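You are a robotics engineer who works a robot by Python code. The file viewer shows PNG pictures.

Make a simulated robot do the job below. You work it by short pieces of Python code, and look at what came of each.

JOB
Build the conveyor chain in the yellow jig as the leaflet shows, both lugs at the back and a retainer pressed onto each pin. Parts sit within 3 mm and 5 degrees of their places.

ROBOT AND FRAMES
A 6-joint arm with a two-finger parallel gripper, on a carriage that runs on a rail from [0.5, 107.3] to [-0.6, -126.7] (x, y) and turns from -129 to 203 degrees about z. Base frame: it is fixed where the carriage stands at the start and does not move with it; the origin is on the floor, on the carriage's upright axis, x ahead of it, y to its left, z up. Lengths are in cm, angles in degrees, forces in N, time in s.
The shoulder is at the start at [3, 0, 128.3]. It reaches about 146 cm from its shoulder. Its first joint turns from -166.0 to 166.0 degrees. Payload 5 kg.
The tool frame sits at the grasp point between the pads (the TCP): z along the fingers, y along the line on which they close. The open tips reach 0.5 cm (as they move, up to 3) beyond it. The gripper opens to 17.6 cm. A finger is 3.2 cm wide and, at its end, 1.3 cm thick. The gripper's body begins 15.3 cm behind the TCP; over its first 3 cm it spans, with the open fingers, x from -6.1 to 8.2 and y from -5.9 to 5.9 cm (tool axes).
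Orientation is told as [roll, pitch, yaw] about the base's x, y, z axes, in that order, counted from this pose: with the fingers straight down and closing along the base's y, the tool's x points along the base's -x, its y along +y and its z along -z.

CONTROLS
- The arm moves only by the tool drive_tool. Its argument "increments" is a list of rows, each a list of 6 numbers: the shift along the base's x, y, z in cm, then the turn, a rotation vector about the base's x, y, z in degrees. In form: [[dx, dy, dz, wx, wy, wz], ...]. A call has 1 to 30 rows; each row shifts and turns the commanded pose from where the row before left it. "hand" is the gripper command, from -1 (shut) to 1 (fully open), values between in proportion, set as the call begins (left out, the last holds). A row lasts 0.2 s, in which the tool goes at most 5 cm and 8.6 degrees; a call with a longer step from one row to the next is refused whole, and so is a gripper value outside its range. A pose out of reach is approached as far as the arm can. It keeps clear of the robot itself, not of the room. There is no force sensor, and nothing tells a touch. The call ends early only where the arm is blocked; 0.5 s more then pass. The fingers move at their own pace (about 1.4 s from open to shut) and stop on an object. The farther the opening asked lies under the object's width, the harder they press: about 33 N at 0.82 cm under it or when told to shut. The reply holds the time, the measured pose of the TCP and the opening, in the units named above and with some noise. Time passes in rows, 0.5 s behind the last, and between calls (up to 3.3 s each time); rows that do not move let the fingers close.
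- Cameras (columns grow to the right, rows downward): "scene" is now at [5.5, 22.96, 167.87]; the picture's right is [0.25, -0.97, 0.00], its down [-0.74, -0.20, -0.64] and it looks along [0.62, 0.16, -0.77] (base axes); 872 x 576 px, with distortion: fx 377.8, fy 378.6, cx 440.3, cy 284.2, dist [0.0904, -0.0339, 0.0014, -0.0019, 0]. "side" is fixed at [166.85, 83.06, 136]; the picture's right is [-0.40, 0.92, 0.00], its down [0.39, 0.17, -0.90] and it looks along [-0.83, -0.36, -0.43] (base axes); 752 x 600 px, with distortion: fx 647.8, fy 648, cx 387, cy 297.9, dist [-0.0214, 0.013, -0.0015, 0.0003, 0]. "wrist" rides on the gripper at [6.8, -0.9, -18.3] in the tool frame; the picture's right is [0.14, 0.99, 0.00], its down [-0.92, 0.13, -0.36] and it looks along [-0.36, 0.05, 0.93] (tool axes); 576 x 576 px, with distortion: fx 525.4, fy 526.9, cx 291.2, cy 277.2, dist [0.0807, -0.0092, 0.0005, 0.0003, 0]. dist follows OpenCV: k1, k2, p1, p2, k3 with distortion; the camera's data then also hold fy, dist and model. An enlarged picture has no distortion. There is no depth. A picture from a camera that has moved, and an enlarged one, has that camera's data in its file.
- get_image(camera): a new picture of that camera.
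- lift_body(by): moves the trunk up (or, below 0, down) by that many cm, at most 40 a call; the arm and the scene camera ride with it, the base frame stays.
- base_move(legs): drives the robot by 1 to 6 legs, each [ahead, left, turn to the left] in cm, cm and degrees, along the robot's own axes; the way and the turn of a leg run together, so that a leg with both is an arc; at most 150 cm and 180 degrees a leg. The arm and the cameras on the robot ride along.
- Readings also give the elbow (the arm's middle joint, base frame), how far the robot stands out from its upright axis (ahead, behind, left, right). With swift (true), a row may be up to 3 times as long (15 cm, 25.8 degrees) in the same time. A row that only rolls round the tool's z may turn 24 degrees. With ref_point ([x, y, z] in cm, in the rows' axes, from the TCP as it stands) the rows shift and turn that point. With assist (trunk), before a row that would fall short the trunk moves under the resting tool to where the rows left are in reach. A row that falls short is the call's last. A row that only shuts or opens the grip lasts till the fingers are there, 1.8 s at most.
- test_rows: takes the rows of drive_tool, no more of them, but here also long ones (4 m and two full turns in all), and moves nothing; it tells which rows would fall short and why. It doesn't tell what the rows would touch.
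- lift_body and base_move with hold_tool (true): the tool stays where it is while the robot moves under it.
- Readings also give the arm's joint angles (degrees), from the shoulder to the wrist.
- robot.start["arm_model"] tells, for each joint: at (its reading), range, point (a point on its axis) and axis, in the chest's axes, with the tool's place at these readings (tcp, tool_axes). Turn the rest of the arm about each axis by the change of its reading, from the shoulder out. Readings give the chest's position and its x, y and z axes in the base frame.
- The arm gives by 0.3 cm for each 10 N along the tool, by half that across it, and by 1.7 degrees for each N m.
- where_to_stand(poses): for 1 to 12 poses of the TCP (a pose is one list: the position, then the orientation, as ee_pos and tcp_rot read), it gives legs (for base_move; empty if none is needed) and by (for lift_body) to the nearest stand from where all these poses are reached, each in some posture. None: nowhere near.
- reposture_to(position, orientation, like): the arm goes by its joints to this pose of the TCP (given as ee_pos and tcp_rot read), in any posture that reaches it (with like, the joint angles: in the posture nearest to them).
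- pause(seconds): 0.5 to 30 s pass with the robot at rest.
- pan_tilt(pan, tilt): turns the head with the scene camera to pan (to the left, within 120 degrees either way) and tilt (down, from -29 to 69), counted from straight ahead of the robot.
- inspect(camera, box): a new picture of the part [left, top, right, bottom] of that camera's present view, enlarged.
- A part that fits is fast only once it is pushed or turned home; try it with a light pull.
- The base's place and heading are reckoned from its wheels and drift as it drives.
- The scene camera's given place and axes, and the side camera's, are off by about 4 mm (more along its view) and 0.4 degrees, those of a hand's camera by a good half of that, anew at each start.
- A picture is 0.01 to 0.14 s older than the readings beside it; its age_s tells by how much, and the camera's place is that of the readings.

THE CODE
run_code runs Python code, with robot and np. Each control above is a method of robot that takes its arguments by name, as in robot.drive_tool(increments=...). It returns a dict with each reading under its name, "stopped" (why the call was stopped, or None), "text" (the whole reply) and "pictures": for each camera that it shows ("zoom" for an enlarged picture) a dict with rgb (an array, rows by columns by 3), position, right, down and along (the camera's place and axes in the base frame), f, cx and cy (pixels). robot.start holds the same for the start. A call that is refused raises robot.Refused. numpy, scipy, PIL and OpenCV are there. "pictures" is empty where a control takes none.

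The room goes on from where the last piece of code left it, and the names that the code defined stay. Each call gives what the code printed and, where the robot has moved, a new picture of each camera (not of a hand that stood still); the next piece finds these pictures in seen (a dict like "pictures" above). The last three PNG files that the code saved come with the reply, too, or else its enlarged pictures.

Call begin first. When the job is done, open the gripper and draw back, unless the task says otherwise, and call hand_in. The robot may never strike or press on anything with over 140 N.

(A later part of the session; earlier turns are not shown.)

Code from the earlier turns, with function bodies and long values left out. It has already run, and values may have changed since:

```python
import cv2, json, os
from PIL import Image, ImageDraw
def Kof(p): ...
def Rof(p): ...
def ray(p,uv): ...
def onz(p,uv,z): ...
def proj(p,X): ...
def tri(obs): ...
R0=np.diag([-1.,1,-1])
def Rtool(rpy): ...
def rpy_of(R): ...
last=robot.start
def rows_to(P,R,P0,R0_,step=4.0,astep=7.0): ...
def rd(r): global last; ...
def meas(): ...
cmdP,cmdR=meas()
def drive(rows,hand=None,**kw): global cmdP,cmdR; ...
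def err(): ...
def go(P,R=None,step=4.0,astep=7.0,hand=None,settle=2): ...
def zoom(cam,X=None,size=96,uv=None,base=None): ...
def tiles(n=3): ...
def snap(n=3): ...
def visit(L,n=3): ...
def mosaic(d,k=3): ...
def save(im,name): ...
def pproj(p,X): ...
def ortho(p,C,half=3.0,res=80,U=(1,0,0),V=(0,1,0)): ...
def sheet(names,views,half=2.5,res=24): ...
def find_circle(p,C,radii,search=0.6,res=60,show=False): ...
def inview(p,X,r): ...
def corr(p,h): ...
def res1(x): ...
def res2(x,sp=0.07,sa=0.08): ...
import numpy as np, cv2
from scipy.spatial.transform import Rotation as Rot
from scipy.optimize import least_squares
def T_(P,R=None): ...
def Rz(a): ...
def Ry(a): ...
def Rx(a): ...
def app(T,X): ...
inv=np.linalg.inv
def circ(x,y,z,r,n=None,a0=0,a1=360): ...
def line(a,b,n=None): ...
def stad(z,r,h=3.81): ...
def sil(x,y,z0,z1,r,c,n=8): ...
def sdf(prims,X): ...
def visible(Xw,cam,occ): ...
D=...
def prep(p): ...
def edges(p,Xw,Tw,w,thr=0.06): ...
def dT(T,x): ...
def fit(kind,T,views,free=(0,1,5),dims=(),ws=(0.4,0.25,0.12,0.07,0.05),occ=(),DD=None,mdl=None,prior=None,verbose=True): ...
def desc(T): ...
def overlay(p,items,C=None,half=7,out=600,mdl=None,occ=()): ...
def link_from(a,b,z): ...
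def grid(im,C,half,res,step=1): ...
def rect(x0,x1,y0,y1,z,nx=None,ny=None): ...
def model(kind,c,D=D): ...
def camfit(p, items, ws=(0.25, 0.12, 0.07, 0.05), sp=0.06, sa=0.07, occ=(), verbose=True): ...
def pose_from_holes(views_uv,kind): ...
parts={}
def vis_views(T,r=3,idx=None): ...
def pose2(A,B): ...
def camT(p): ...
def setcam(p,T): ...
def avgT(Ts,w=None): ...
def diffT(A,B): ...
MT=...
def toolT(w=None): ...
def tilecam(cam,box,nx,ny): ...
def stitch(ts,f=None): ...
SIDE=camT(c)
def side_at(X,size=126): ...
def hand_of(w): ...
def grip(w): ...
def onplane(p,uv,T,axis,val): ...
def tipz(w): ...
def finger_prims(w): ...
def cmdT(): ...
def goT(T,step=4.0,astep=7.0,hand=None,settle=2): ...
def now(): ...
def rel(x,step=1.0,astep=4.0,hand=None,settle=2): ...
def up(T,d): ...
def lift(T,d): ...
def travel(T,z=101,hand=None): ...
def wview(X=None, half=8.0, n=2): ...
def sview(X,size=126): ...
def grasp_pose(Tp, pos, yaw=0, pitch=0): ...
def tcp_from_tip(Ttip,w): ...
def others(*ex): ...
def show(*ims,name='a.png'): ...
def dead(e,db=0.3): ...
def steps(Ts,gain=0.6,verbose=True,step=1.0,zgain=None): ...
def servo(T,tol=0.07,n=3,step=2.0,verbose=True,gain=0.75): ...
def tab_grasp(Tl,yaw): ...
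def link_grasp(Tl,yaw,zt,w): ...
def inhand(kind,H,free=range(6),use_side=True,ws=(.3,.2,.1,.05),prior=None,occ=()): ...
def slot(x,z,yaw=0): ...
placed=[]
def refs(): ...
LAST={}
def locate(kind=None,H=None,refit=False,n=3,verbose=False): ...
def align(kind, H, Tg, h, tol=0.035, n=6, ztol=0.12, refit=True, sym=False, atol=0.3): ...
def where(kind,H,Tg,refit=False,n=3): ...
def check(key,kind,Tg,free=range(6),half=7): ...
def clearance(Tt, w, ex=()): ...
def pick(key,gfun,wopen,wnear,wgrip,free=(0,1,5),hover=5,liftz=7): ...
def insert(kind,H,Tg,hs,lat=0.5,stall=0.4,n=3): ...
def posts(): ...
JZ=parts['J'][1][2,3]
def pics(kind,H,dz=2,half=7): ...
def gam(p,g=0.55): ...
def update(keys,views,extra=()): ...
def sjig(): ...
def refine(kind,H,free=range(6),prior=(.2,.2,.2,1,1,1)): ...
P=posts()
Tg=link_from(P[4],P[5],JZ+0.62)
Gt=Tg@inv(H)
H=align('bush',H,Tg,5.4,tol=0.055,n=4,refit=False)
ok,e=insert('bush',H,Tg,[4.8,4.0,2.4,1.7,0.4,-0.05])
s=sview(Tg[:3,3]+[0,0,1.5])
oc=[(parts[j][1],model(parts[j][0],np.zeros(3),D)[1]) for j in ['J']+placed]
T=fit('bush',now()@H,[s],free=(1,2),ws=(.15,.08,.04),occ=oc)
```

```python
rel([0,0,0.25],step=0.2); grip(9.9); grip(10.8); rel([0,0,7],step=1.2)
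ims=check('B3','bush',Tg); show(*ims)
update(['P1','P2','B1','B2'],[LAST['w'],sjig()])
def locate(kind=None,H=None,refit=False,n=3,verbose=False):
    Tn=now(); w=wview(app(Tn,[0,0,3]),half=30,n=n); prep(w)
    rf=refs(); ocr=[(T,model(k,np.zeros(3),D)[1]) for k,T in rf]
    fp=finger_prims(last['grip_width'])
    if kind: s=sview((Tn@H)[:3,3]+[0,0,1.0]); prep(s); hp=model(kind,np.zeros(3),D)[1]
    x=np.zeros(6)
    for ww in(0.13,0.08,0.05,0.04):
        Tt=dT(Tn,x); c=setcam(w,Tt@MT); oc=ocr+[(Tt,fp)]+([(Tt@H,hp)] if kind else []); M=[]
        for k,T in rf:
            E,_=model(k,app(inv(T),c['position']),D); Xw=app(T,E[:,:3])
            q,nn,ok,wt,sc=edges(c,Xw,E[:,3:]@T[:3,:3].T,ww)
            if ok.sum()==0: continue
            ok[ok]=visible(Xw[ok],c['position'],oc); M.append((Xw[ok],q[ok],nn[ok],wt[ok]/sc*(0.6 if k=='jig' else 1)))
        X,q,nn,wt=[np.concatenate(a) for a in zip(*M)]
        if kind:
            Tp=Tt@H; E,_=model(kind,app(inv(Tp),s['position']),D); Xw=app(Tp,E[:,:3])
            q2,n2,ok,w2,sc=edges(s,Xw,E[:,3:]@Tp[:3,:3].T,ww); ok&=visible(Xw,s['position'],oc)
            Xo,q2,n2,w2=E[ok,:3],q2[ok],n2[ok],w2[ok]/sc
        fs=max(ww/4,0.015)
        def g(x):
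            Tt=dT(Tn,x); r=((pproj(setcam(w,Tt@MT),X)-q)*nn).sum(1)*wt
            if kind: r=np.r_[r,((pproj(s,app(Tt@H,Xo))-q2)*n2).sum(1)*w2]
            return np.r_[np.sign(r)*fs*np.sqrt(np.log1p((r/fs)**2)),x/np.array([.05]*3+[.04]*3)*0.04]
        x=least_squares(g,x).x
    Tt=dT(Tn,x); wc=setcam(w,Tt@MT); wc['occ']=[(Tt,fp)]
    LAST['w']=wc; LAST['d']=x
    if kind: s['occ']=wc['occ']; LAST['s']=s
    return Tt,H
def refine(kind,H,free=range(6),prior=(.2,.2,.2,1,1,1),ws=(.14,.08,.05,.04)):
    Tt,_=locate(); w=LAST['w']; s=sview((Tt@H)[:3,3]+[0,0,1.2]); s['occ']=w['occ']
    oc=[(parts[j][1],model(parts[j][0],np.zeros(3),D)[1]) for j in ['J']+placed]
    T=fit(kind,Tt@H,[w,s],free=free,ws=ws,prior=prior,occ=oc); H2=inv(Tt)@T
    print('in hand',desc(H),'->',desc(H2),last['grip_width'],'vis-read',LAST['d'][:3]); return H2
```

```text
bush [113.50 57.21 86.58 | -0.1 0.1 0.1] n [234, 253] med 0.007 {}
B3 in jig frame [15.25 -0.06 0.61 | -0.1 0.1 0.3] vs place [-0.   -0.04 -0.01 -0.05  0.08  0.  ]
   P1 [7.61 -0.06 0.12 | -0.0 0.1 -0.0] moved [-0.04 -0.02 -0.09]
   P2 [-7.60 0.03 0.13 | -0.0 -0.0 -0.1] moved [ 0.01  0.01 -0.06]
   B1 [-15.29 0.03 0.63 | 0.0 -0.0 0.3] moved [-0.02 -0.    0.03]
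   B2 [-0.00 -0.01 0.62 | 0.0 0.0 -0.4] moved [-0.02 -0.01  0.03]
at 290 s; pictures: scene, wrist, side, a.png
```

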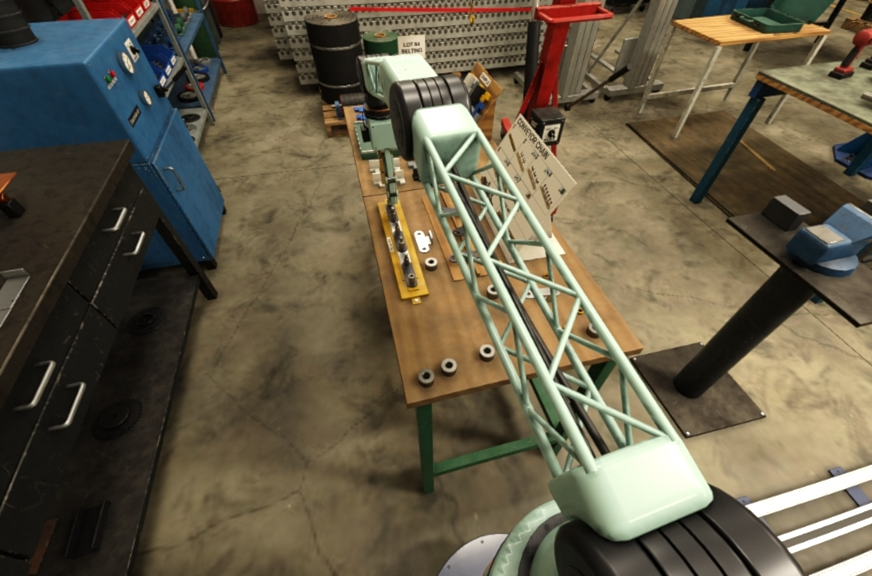

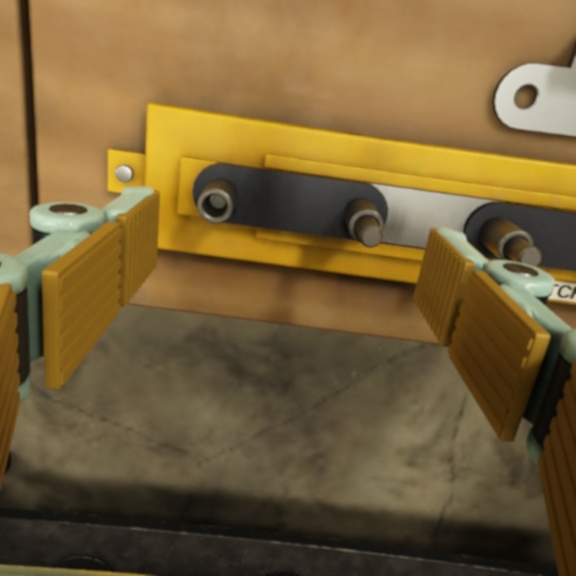

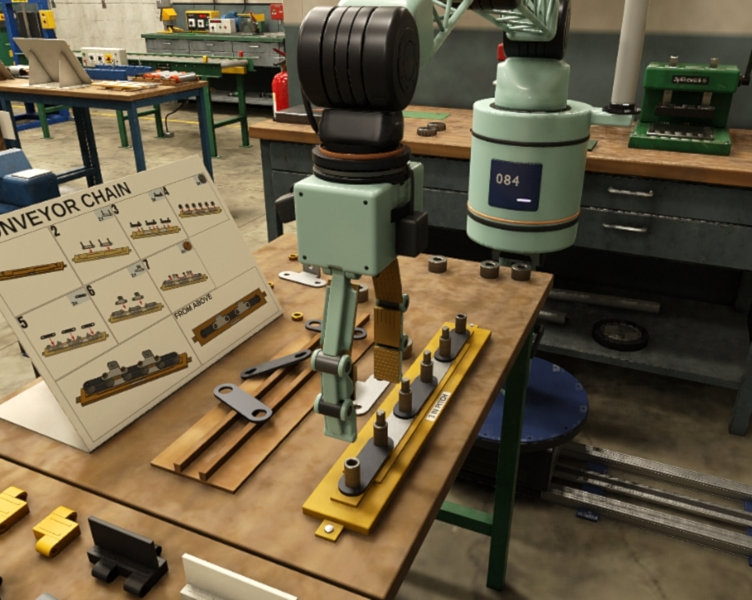

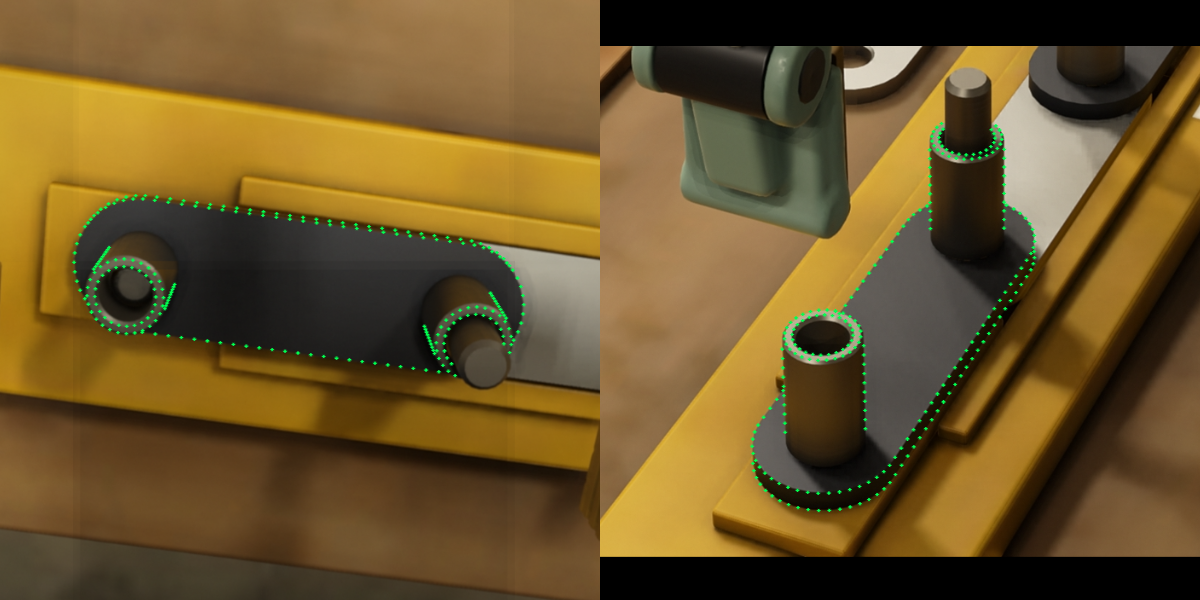

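```python
def bushes():
    return [app(parts[k][1],[s,0,0]) for k in('B1','B2','B3') for s in(-3.81,3.81)]
def round_grasp(T,yaw,zt,w,pitch=0): return tcp_from_tip(grasp_pose(T_(T[:3,3]),[0,0,zt],yaw=yaw,pitch=pitch),w)
def reach(*Ts):
    rows=[];c=cmdT()
    for T in Ts: rows.append([float(v) for v in diffT(T,c)]); c=T
    return robot.test_rows(increments=rows)['text']
def roller_to(key,i,yaw_pick,pitch=0,zt=0.55):
    H=pick(key,lambda T:round_grasp(T,yaw_pick,zt,3.8,pitch),5.2,4.0,2.8,free=(0,1),liftz=9)
    H=H@T_([0,0,0],Rz(yaw_pick))      # a roller has no front: place it with the tool at yaw 0
    b=bushes()[i]; Tg=T_([b[0],b[1],JZ+1.11]); Gt=Tg@inv(H)
    travel(lift(Gt,7),z=101); servo(lift(Gt,7),n=1)
    H=refine('roller',H,prior=(.2,.2,.2,.5,.5,.01)); Gt=Tg@inv(H)
    steps([lift(Gt,d) for d in(5.5,4.2,3.5)],verbose=False)
    H=align('roller',H,Tg,3.25,tol=0.055,n=5,refit=False,sym=True)
    return H,Tg
Gt=round_grasp(slot(19.05,1.11),0,0.75,3.8,-12); print(reach(lift(Gt,10),Gt))
H,Tg=roller_to('R4',5,0,pitch=-12,zt=0.75)
show(*pics('roller',H,dz=0,half=4.5))
```

```text
every row is in reach
tool [  0. -12.   0.] clear [(2.99, 'L2'), (8.99, 'T4'), (9.0, 'B1')]
servo 1 err [ 0.02 -0.06 -0.05  0.37  0.3  -0.11] bias [ 0.04  0.06  0.1  -0.59 -0.42  0.11]
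roller [70.56 35.27 84.91 | 0.0 0.0 0.0] n [119] med 0.007 {}
servo 0 err [-0.01  0.   -0.07 -0.17  0.13 -0.3 ] bias [ 0.02  0.1   0.05 -0.22 -0.35  0.34]
width 3.71 [-0.    0.01 -0.07 -0.16  0.13 -0.31]
STOPPED stopped in row 6: the arm was blocked; the commanded pose is now the measured one [74.65, 34.16, 98.71]
STOPPED stopped in row 1: the arm was blocked; the commanded pose is now the measured one [82.59, 33.09, 105.21]
STOPPED stopped in row 3: the arm was blocked; the commanded pose is now the measured one [71.76, 42.28, 87.94]
servo 0 err [-45.99 -15.2   -9.82  -2.82   9.56   2.87] bias [-0.01  0.05 -0.05  0.    0.02 -0.03]
roller [71.66 41.99 84.36 | -3.1 11.2 3.0] n [30, 44] med 0.008 {}
in hand [0.13 0.00 3.64 | -179.8 -11.9 179.7] -> [0.17 -0.03 3.63 | -179.8 -11.8 179.7] 2.81 vis-read [ 0.01 -0.01  0.  ]
STOPPED stopped in row 2: the arm was blocked; the commanded pose is now the measured one [76.65, 43.88, 88.46]
  align 0 err [-40.93 -13.64  -5.49  -5.09  12.96  -0.  ] vis-read [0.03 0.04 0.01]
STOPPED stopped in row 7: the arm was blocked; the commanded pose is now the measured one [76.88, 44.52, 88.2]
  align 1 err [-40.84 -13.11  -5.74  -5.75  14.48  -0.  ] vis-read [-0.01  0.02 -0.  ]
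STOPPED stopped in row 7: the arm was blocked; the commanded pose is now the measured one [76.98, 44.85, 88.33]
  align 2 err [-40.84 -12.91  -5.59  -7.2   17.59  -0.  ] vis-read [ 0.01 -0.02  0.01]
  align 3 err [-19.03  -6.23  -2.75  -8.68   6.36  -0.  ] vis-read [-0.01 -0.09 -0.03]
  align 4 err [-15.63  -4.99  -2.53  -8.31   4.63  -0.  ] vis-read [-0.04  0.02  0.  ]
  align 5 err [-12.82  -4.3   -2.23  -8.34   3.1   -0.  ] vis-read [-0.01 -0.02 -0.05]
at 332 s; pictures: scene, wrist, side, a.png
```

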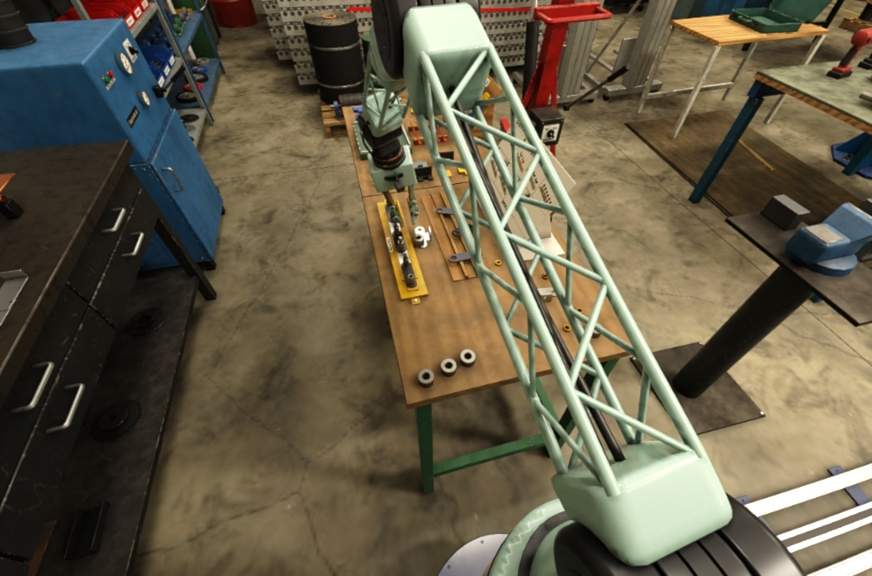

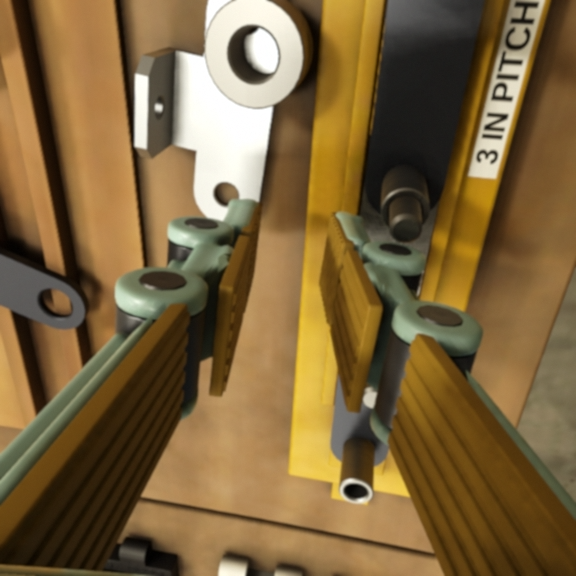

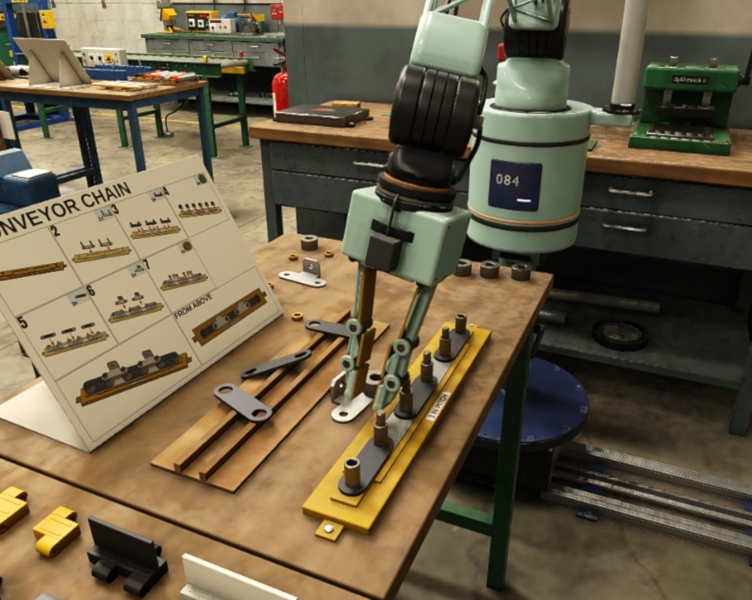

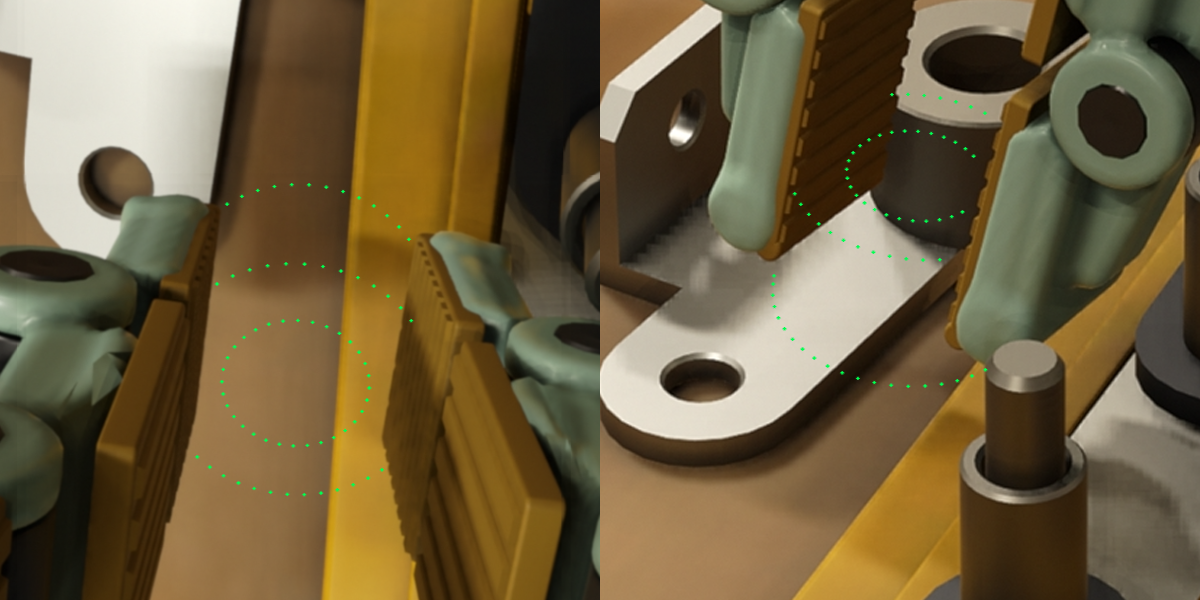

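```python
class Halt(Exception): pass
def drive(rows,hand=None,**kw):
    global cmdP,cmdR
    out=None
    for i in range(0,len(rows),30):
        a=dict(increments=[[float(x) for x in q] for q in rows[i:i+30]],**kw)
        if hand is not None: a['hand']=float(hand)
        out=rd(robot.drive_tool(**a))
        if out['stopped']:
            cmdP,cmdR=meas(); raise Halt(out['text'])
        for q in rows[i:i+30]:
            cmdP=cmdP+np.array(q[:3]); cmdR=Rot.from_rotvec(q[3:],degrees=True).as_matrix()@cmdR
        e=diffT(T_(*meas()),cmdT())
        if i+30>=len(rows) and not any(rows[-1]) and (np.linalg.norm(e[:3])>2.0 or np.linalg.norm(e[3:])>4): raise Halt('off the commanded pose %s\n%s'%(e,out['text']))
    return out
print(last['text']); print(desc(cmdT()),rpy_of(cmdR))
sm2=setcam(stitch(tilecam('side',[190,220,565,560],3,4)),SIDE)
save(overlay(sm2,[tuple(v) for v in parts.values()],C=[90,48,86],half=26,out=1400),'a.png')
z=robot.inspect(camera='scene',box=[340,180,660,410])['pictures']['zoom']; save(z['rgb'],'b.png')
print(sorted(os.listdir('pics'))[-140:])
```

```text
time_s: 332.2
ee_pos: [104.15, 53.52, 91.72]
tcp_rot: [-8.7, -9.0, -3.8]
grip_width: 2.76
joint angles: [-5.2, 62.7, 0.0, 71.9, 163.8, -39.0, -158.1]
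elbow: [62.81, 55.6, 154.09]
out of reach, approached as far as the arm can: row 6 (row 6: joint 4 at its end (1 is at the shoulder); short by 0.7 cm and 3.0 degrees)
joints allow a turn about the tool's z of: [330.0, -10.0]
trunk travel left (down, up): [-25.0, 10.0]
robot x, y, heading: [0.41, 49.87, 0.2]
stands out: [107.6, 24.7, 80.5, 199.7]
chest position: [0.25, 49.91, 128.27]
chest axes: [[1.0, 0.0034, 0.0001], [-0.0034, 1.0, 0.0], [-0.0001, 0.0, 1.0]]
head pan, tilt: [-14.9, 48.0]
[150.73 67.50 99.26 | 161.5 19.8 170.5] [ 18.49 -19.81  -9.49]
['925_zoom.json', '925_zoom.png', '926_zoom.json', '926_zoom.png', '927_zoom.json', '927_zoom.png', '928_zoom.json', '928_zoom.png', '929_zoom.json', '929_zoom.png', '930_zoom.json', '930_zoom.png', '931_zoom.json', '931_zoom.png', '932_wrist.json', '932_wrist.png', '933_wrist.json', '933_wrist.png', '934_zoom.json', '934_zoom.png', '935_zoom.json', '935_zoom.png', '936_zoom.json', '936_zoom.png', '937_zoom.json', '937_zoom.png', '938_zoom.json', '938_zoom.png', '939_zoom.json', '939_zoom.png', '940_zoom.json', '940_zoom.png', '941_zoom.json', '941_zoom.png', '942_zoom.json', '942_zoom.png', '944_wrist.json', '944_wrist.png', '945_wrist.json', '945_wrist.png', '946_zoom.json', '946_zoom.png', '947_zoom.json', '947_zoom.png', '948_zoom.json', '948_zoom.png', '949_zoom.json', '949_zoom.png', '950_zoom.json', '950_zoom.png', '951_zoom.json', '951_zoom.png', '952_zoom.json', '952_zoom.png', '953_zoom.json', '953_zoom.png', '954_zoom.json', '954_zoom.png', '956_wrist.json', '956_wrist.png', '957_wrist.json', '957_wrist.png', '958_zoom.json', '958_zoom.png', '959_zoom.json', '959_zoom.png', '960_zoom.json', '960_zoom.png', '961_zoom.json', '961_zoom.png', '962_zoom.json', '962_zoom.png', '963_zoom.json', '963_zoom.png', '964_zoom.json',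 '964_zoom.png', '965_zoom.json', '965_zoom.png', '966_zoom.json', '966_zoom.png', '968_wrist.json', '968_wrist.png', '969_wrist.json', '969_wrist.png', '970_zoom.json', '970_zoom.png', '971_zoom.json', '971_zoom.png', '972_zoom.json', '972_zoom.png', '973_zoom.json', '973_zoom.png', '974_zoom.json', '974_zoom.png', '975_zoom.json', '975_zoom.png', '976_zoom.json', '976_zoom.png', '977_zoom.json', '977_zoom.png', '978_zoom.json', '978_zoom.png', '980_wrist.json', '980_wrist.png', '981_wrist.json', '981_wrist.png', '982_zoom.json', '982_zoom.png', '983_zoom.json', '983_zoom.png', '984_zoom.json', '984_zoom.png', '985_zoom.json', '985_zoom.png', '986_zoom.json', '986_zoom.png', '987_zoom.json', '987_zoom.png', '988_zoom.json', '988_zoom.png', '989_zoom.json', '989_zoom.png', '990_zoom.json', '990_zoom.png', '992_wrist.json', '992_wrist.png', '993_wrist.json', '993_wrist.png', '994_zoom.json', '994_zoom.png', '995_zoom.json', '995_zoom.png', '996_zoom.json', '996_zoom.png', '997_zoom.json', '997_zoom.png', '998_zoom.json', '998_zoom.png', '999_zoom.json', '999_zoom.png']
at 332 s; pictures: a.png, b.png
```

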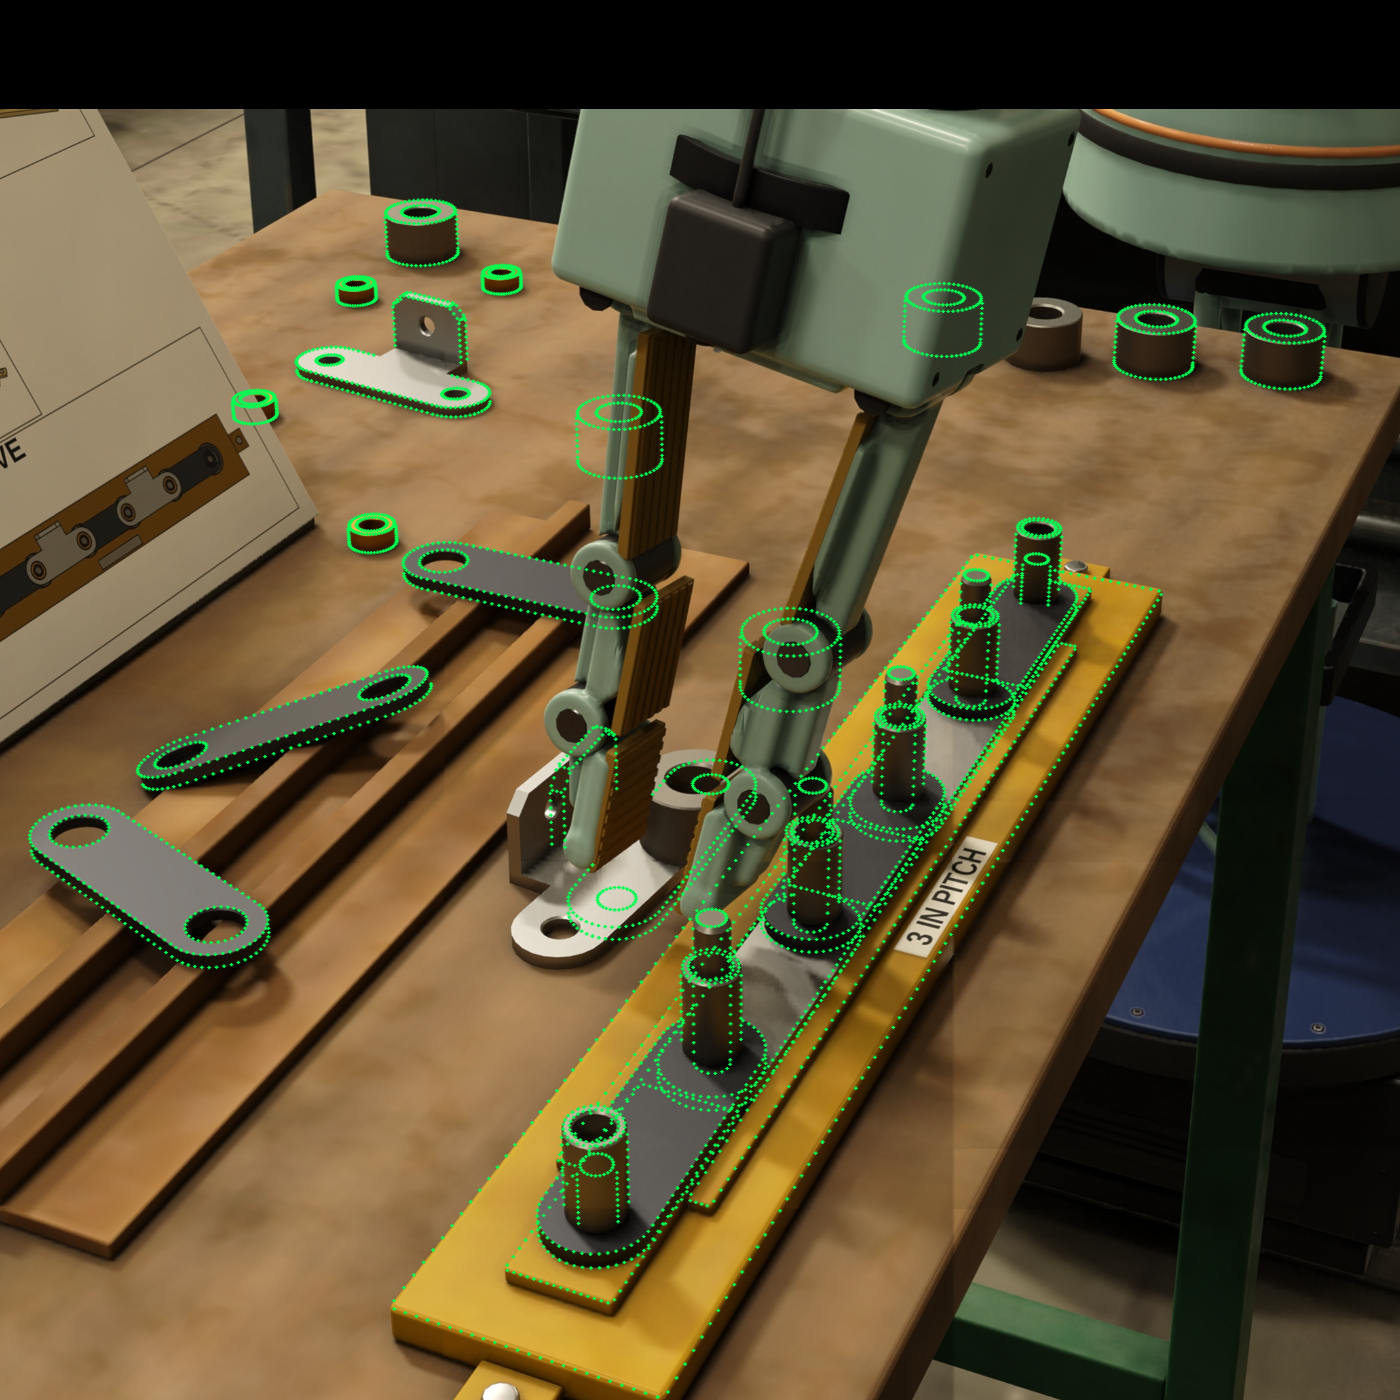

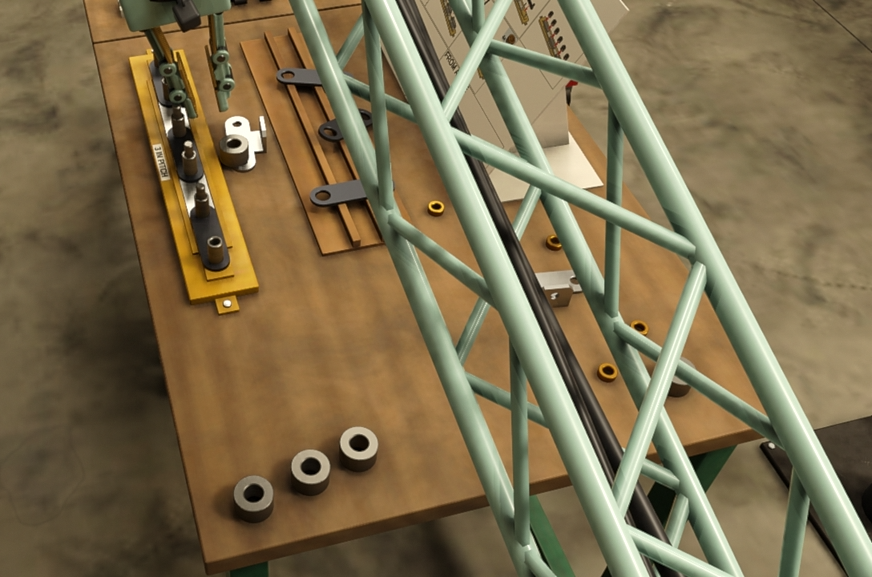

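```python
print(last.keys())
fs=sorted([f for f in os.listdir('pics') if f.endswith('.png') and 'zoom' not in f],key=lambda f:int(f.split('_')[0]))
print(fs[-50:])
for f in fs[-40:]:
    try:
        j=json.load(open('pics/'+f.replace('.png','.json'))); print(f,j.get('position'),j.get('along'))
    except Exception as ex: print(f,'-')
```

```text
dict_keys(['stopped', 'text', 'time_s', 'ee_pos', 'tcp_rot', 'grip_width', 'joint angles', 'elbow', 'out of reach, approached as far as the arm can', "joints allow a turn about the tool's z of", 'trunk travel left (down, up)', 'robot x, y, heading', 'stands out', 'chest position', 'chest axes', 'head pan, tilt', 'pictures'])
['1431_wrist.png', '1436_wrist.png', '1437_wrist.png', '1448_wrist.png', '1453_wrist.png', '1454_wrist.png', '1454_side.png', '1454_scene.png', '1459_wrist.png', '1461_wrist.png', '1462_wrist.png', '1463_wrist.png', '1468_wrist.png', '1470_wrist.png', '1472_wrist.png', '1474_wrist.png', '1476_wrist.png', '1477_wrist.png', '1481_wrist.png', '1482_wrist.png', '1488_wrist.png', '1490_wrist.png', '1491_wrist.png', '1492_wrist.png', '1503_wrist.png', '1504_wrist.png', '1507_wrist.png', '1509_wrist.png', '1511_wrist.png', '1512_wrist.png', '1523_wrist.png', '1525_wrist.png', '1526_wrist.png', '1537_wrist.png', '1539_wrist.png', '1540_wrist.png', '1551_wrist.png', '1555_wrist.png', '1556_wrist.png', '1567_wrist.png', '1570_wrist.png', '1571_wrist.png', '1582_wrist.png', '1584_wrist.png', '1585_wrist.png', '1596_wrist.png', '1598_wrist.png', '1599_side.png', '1599_wrist.png', '1599_scene.png']
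1462_wrist.png [58.59, 34.19, 109.83] [0.541, 0.0549, -0.8392]
1463_wrist.png [58.59, 34.19, 109.83] [0.541, 0.0549, -0.8392]
1468_wrist.png [58.59, 34.19, 109.83] [0.541, 0.0549, -0.8392]
1470_wrist.png [58.97, 34.26, 107.6] [0.5428, 0.0472, -0.8385]
1472_wrist.png [59.34, 34.37, 106.06] [0.5444, 0.0484, -0.8374]
1474_wrist.png [59.46, 34.38, 105.54] [0.5443, 0.047, -0.8376]
1476_wrist.png [59.53, 34.47, 104.93] [0.5447, 0.0445, -0.8375]
1477_wrist.png [59.53, 34.47, 104.93] [0.5447, 0.0445, -0.8375]
1481_wrist.png [59.53, 34.48, 104.93] [0.5448, 0.0446, -0.8374]
1482_wrist.png [59.53, 34.48, 104.93] [0.5448, 0.0446, -0.8374]
1488_wrist.png [63.17, 41.64, 105.94] [0.3943, 0.0253, -0.9186]
1490_wrist.png [64.79, 41.86, 106.26] [0.3693, 0.0201, -0.9291]
1491_wrist.png [64.79, 41.86, 106.26] [0.3693, 0.0201, -0.9291]
1492_wrist.png [64.79, 41.86, 106.26] [0.3693, 0.0201, -0.9291]
1503_wrist.png [64.79, 41.86, 106.26] [0.3693, 0.0201, -0.9291]
1504_wrist.png [64.79, 41.86, 106.26] [0.3693, 0.0201, -0.9291]
1507_wrist.png [68.4, 43.12, 106.49] [0.4078, 0.0143, -0.913]
1509_wrist.png [69.45, 43.91, 106.91] [0.3662, -0.0154, -0.9303]
1511_wrist.png [70.12, 44.51, 106.85] [0.3398, -0.028, -0.94]
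1512_wrist.png [70.12, 44.51, 106.85] [0.3398, -0.028, -0.94]
1523_wrist.png [70.12, 44.51, 106.85] [0.3398, -0.028, -0.94]
1525_wrist.png [70.85, 45.7, 106.74] [0.3152, -0.0607, -0.9471]
1526_wrist.png [70.85, 45.7, 106.74] [0.3152, -0.0607, -0.9471]
1537_wrist.png [70.85, 45.7, 106.74] [0.3152, -0.0607, -0.9471]
1539_wrist.png [72.18, 46.75, 107.07] [0.2607, -0.0977, -0.9604]
1540_wrist.png [72.18, 46.75, 107.07] [0.2607, -0.0977, -0.9604]
1551_wrist.png [72.18, 46.75, 107.07] [0.2607, -0.0977, -0.9604]
1555_wrist.png [89.81, 54.06, 108.73] [0.4433, -0.1237, -0.8877]
1556_wrist.png [89.81, 54.06, 108.73] [0.4433, -0.1237, -0.8877]
1567_wrist.png [89.81, 54.06, 108.73] [0.4433, -0.1237, -0.8877]
1570_wrist.png [92.49, 55.2, 108.58] [0.4687, -0.1198, -0.8753]
1571_wrist.png [92.49, 55.2, 108.58] [0.4687, -0.1198, -0.8753]
1582_wrist.png [92.49, 55.2, 108.58] [0.4687, -0.1198, -0.8753]
1584_wrist.png [94.74, 56.03, 108.66] [0.4924, -0.1247, -0.8614]
1585_wrist.png [94.74, 56.03, 108.66] [0.4924, -0.1247, -0.8614]
1596_wrist.png [94.74, 56.03, 108.66] [0.4924, -0.1247, -0.8614]
1598_wrist.png [94.74, 56.03, 108.66] [0.4924, -0.1247, -0.8614]
1599_side.png [166.85, 83.06, 136.0] [-0.8293, -0.3578, -0.4293]
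1599_wrist.png [94.74, 56.03, 108.66] [0.4924, -0.1247, -0.8614]
1599_scene.png [5.88, 68.87, 168.16] [0.6471, -0.1703, -0.7432]
at 332 s; pictures: none, as the robot has not moved
```

```python
ld=lambda f:np.array(Image.open('pics/'+f).convert('RGB'))
save(np.vstack([np.hstack([ld('%d_wrist.png'%i) for i in r_]) for r_ in([1482,1488,1490],[1511,1540,1555])]),'a.png')
A=ld('1454_scene.png');B=robot.get_image(camera='scene')['pictures']['scene']['rgb']
save(np.vstack([A,B]),'b.png')
z=robot.inspect(camera='scene',box=[330,330,700,576])['pictures']['zoom']; save(z['rgb'],'c.png')
```

```text
at 332 s; pictures: a.png, b.png, c.png
```

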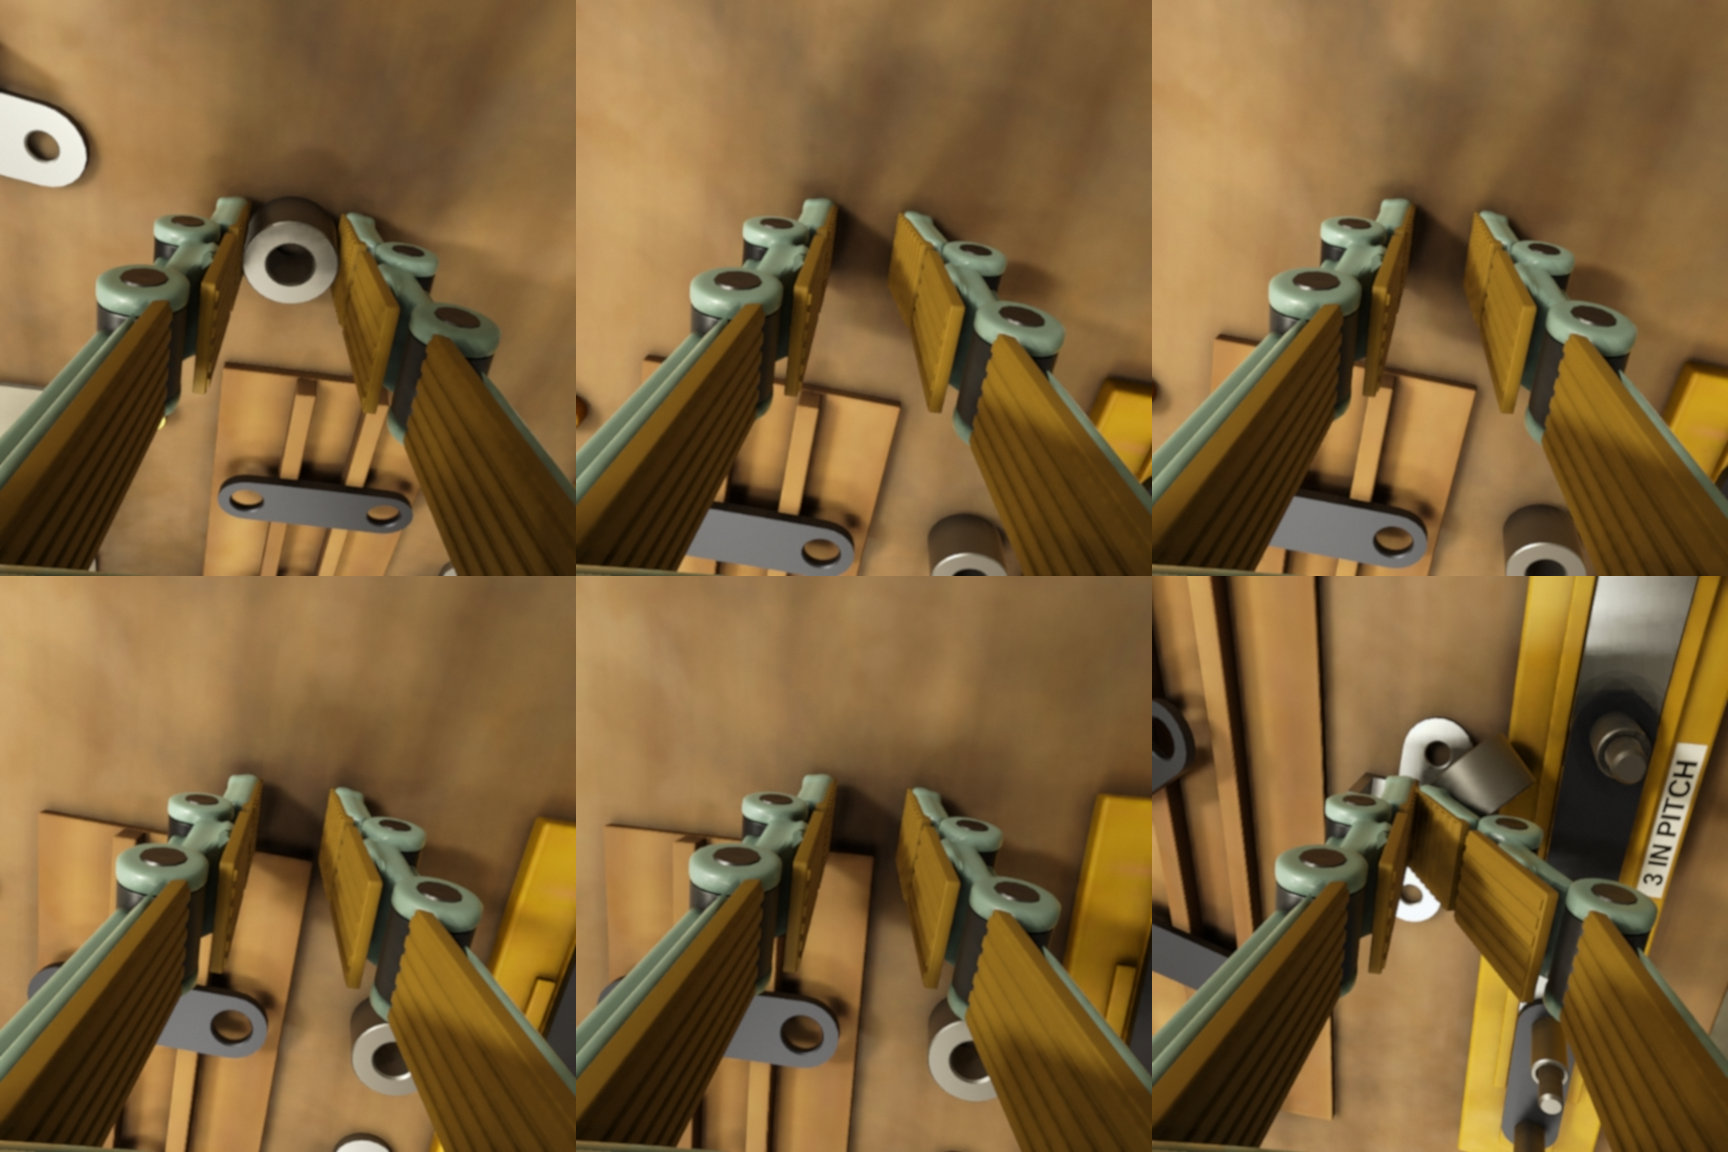

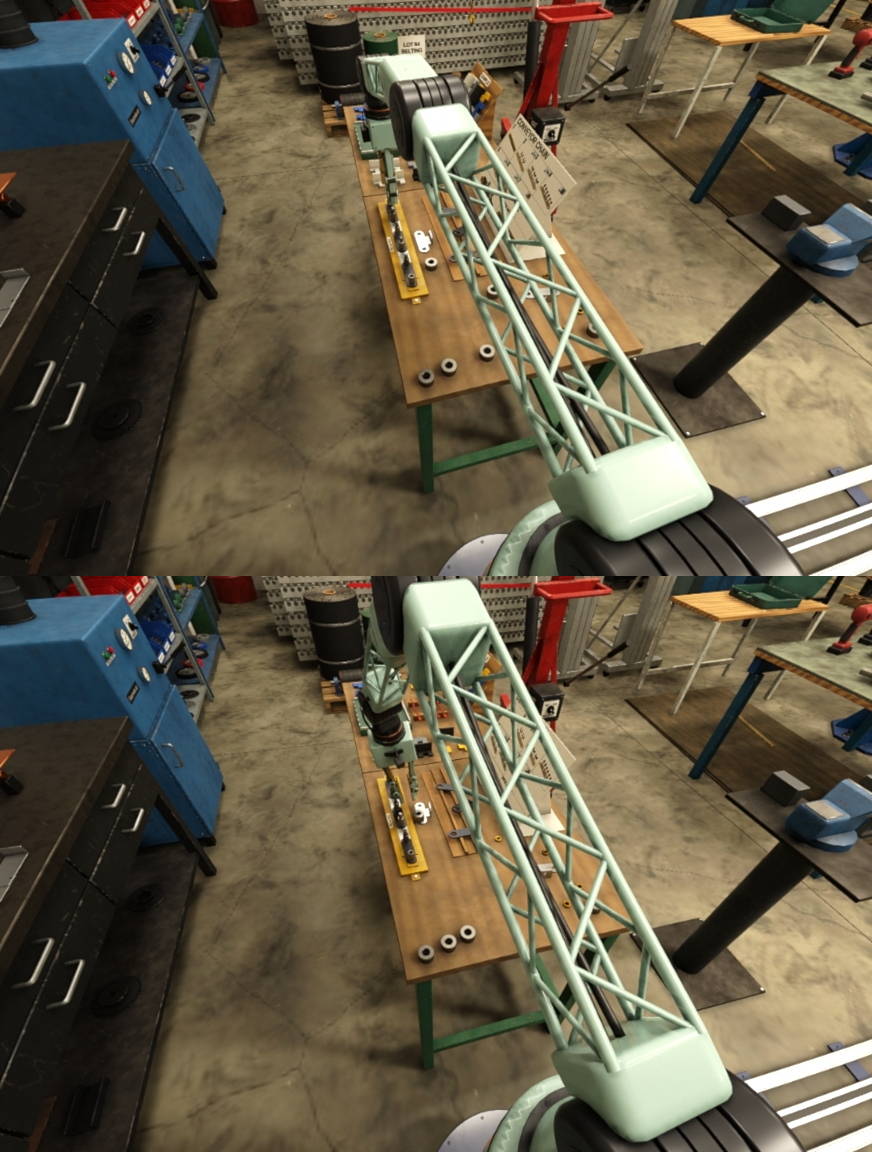

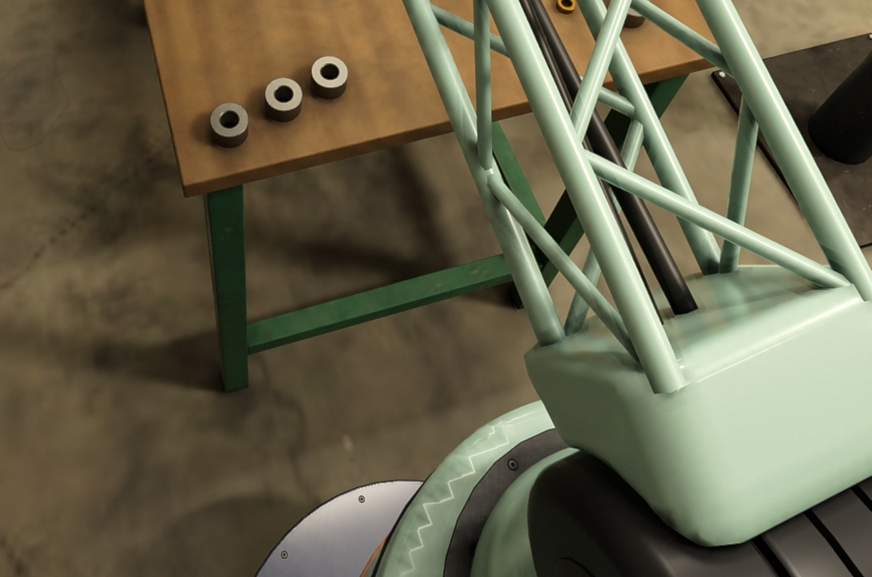

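```python
def drive(rows,hand=None,**kw):
    global cmdP,cmdR
    out=None
    for i in range(0,len(rows),30):
        a=dict(increments=[[float(x) for x in q] for q in rows[i:i+30]],**kw)
        if hand is not None: a['hand']=float(hand)
        out=rd(robot.drive_tool(**a))
        if out['stopped'] or any('reach' in k for k in out):
            cmdP,cmdR=meas(); raise Halt(out['text'])
        for q in rows[i:i+30]:
            cmdP=cmdP+np.array(q[:3]); cmdR=Rot.from_rotvec(q[3:],degrees=True).as_matrix()@cmdR
        e=diffT(T_(*meas()),cmdT())
        if i+30>=len(rows) and not any(rows[-1]) and (np.linalg.norm(e[:3])>2.0 or np.linalg.norm(e[3:])>4): raise Halt('off the commanded pose %s\n%s'%(e,out['text']))
    return out
cmdP,cmdR=meas()
print(robot.test_rows(increments=[[0,0,1,0,0,0],[0,0,4,0,0,0],[0,0,8,0,0,0]])['text'])
r=rel([0,0,1.0],step=0.25); print(r['text'],err())
```

```text
every row is in reach
time_s: 333.5
ee_pos: [104.11, 53.5, 92.81]
tcp_rot: [-8.7, -8.9, -3.8]
grip_width: 2.8
joint angles: [-5.2, 62.1, 0.0, 71.9, 164.0, -39.6, -158.4]
elbow: [62.5, 55.66, 154.69]
joints allow a turn about the tool's z of: [330.0, -10.0]
trunk travel left (down, up): [-25.0, 10.0]
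robot x, y, heading: [0.41, 49.88, 0.2]
stands out: [107.7, 24.7, 80.5, 199.7]
chest position: [0.26, 49.92, 128.27]
chest axes: [[1.0, 0.0034, -0.0001], [-0.0034, 1.0, 0.0], [0.0001, 0.0, 1.0]]
head pan, tilt: [-14.9, 48.0] (array([-0.04, -0.02,  0.09]), array([ 0.01,  0.1 , -0.  ]))
at 334 s; pictures: scene, wrist, side
```

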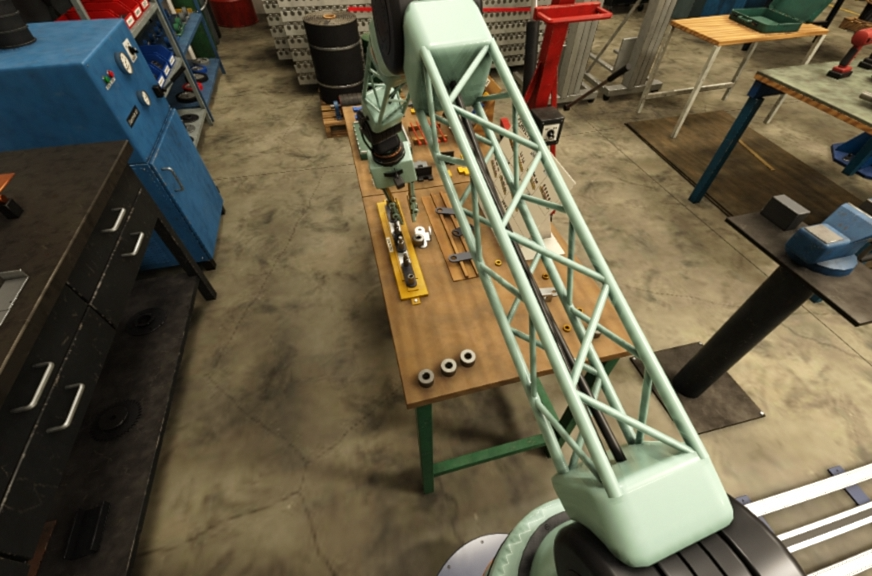

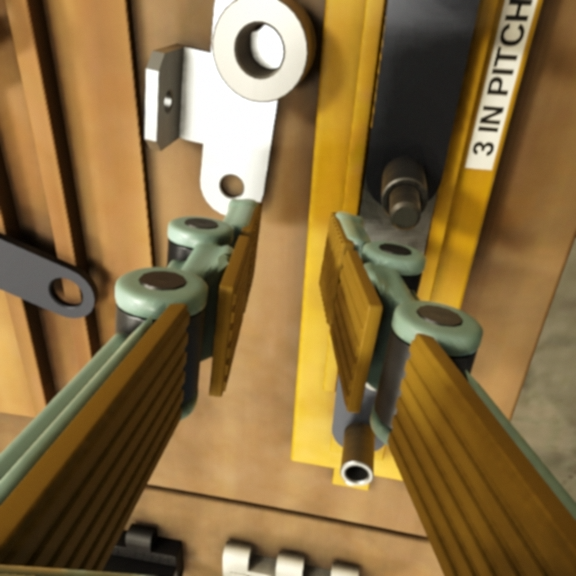

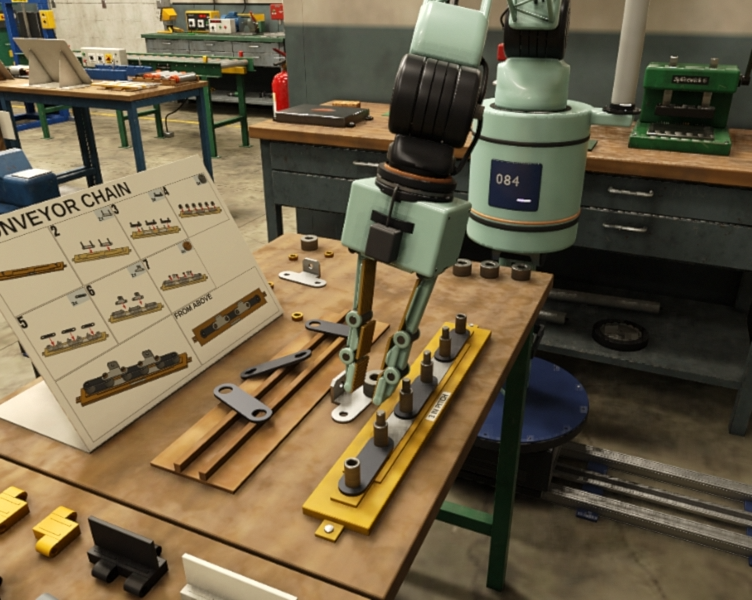

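```python
AM=robot.start['arm_model']; JI=[0,1,3,4,5,6]
def chestT(): return T_(np.array(last['chest position']),np.array(last['chest axes']).T)
def fk(q,C=None,pts=False):
    T=np.eye(4); P=[]
    for j,a in zip(JI,q):
        p=np.array(AM['point'][j]); ax=np.array(AM['axis'][j]); ax=ax/np.linalg.norm(ax)
        P.append(app(T,p))
        R=Rot.from_rotvec(ax*(a-AM['at'][j]),degrees=True).as_matrix(); T=T@T_(p-R@p,R)
    C=chestT() if C is None else C
    Tt=C@T@T_(AM['tcp'],R0)
    return (Tt,app(C,np.array(P))) if pts else Tt
def qnow(): return np.array(last['joint angles'])[JI]
def ik(T,q0,C=None):
    C=chestT() if C is None else C; q=np.array(q0,float)
    for it in range(40):
        Tq=fk(q,C); e=diffT(T,Tq)
        if np.abs(e).max()<2e-3: break
        J=np.array([diffT(fk(q+d*0.01,C),Tq)/0.01 for d in np.eye(6)]).T
        dq=np.linalg.solve(J.T@J+1e-6*np.eye(6),J.T@e); q+=dq*min(1,15/np.abs(dq).max())
    return q,np.abs(e).max()
print(diffT(fk(qnow()),now()))
def qpath(rows,T0=None,q0=None):
    T=cmdT() if T0 is None else T0; q=qnow() if q0 is None else q0; out=[]
    for r in rows:
        if any(r): T=dT(T,np.array(r)); q,e=ik(T,q)
        else: e=0
        out.append(np.r_[q,e])
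    return np.array(out)
T0=round_grasp(T_([70.56,35.27,84.91]),0,0.75,3.8,-12); q0,_=ik(lift(T0,12.5),[12,38,120,0,10,-12]); print(q0)
print(qpath(rows_to([117,57.3,101],T0[:3,:3],lift(T0,12.5)[:3,3],T0[:3,:3]),lift(T0,12.5),q0))
print(ik(lift(T0,9),q0),ik(T0,q0))
```

```text
[-0.    0.06 -0.06 -0.05 -0.07  0.04]
[ 13.98  37.41 125.02  25.71   6.54 -39.06]
[[ 11.76  38.67 120.97  15.56   8.91 -26.7    0.  ]
 [  9.74  40.06 116.71   9.89  11.54 -19.04   0.  ]
 [  7.92  41.59 112.25   6.45  14.34 -13.8    0.  ]
 [  6.25  43.25 107.56   4.22  17.28  -9.96   0.  ]
 [  4.74  45.06 102.63   2.7   20.35  -6.97   0.  ]
 [  3.35  47.01  97.43   1.63  23.57  -4.58   0.  ]
 [  2.08  49.14  91.91   0.85  26.95  -2.6    0.  ]
 [  0.91  51.45  86.02   0.28  30.52  -0.94   0.  ]
 [ -0.17  54.    79.66  -0.14  34.34   0.48   0.  ]
 [ -1.17  56.82  72.7   -0.46  38.48   1.7    0.  ]
 [ -2.1   60.01  64.92  -0.7   43.07   2.75   0.  ]
 [ -2.95  63.75  55.93  -0.88  48.34   3.67   0.  ]
 [ -3.75  68.42  44.79  -1.01  54.82   4.44   0.  ]]
(array([ 13.98,  40.6 , 125.28,  49.14,   3.74, -62.57]), np.float64(0.0010019533639640881)) (array([  13.97,   49.06,  124.79,  152.74,    6.2 , -166.37]), np.float64(3.725908927174454e-05))
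at 334 s; pictures: none, as the robot has not moved
```

```python
LIM=np.array([AM['range'][j] for j in JI])
def check_rows(rows,j5=9.0,dq=14.0):
    q0=qnow(); Q=qpath(rows,fk(q0),q0); d=np.abs(np.diff(np.vstack([q0,Q[:,:6]]),axis=0))
    msg=[]
    if Q[:,6].max()>0.05: msg.append('no IK')
    if np.abs(Q[:,4]).min()<j5 or np.ptp(np.sign(np.r_[q0[4],Q[:,4]]))>0: msg.append('wrist near straight %.1f'%np.abs(Q[:,4]).min())
    if d.max()>dq: msg.append('fast joint %s'%d.max(0))
    out=np.maximum(LIM[:,0]+1-Q[:,:6],Q[:,:6]-LIM[:,1]+1).max(0); o0=np.maximum(LIM[:,0]+1-q0,q0-LIM[:,1]+1)
    if np.any((out>0)&(out>o0+0.01)): msg.append('limit %s'%out)
    return msg,Q
_drive=drive
def drive(rows,hand=None,force=False,**kw):
    if any(any(r) for r in rows) and not force:
        msg,Q=check_rows(rows)
        if msg: raise Halt('path refused: %s\n%s'%(msg,Q[[0,len(Q)//2,-1]]))
    return _drive(rows,hand,**kw)
rel([0,0,4,-2,0,0],step=0.7); print(qnow())
rel([-6,3,20,-6,0,0],step=2.0); print(qnow(),last['ee_pos'],last['tcp_rot'])
```

```text
[  -5.9   59.8   71.9  161.8  -42.4 -156.9]
[ -10.3   45.7   77.8  156.5  -53.5 -152.1] [97.96, 56.62, 116.86] [-17.0, -9.6, -2.4]
at 338 s; pictures: scene, wrist, side
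```

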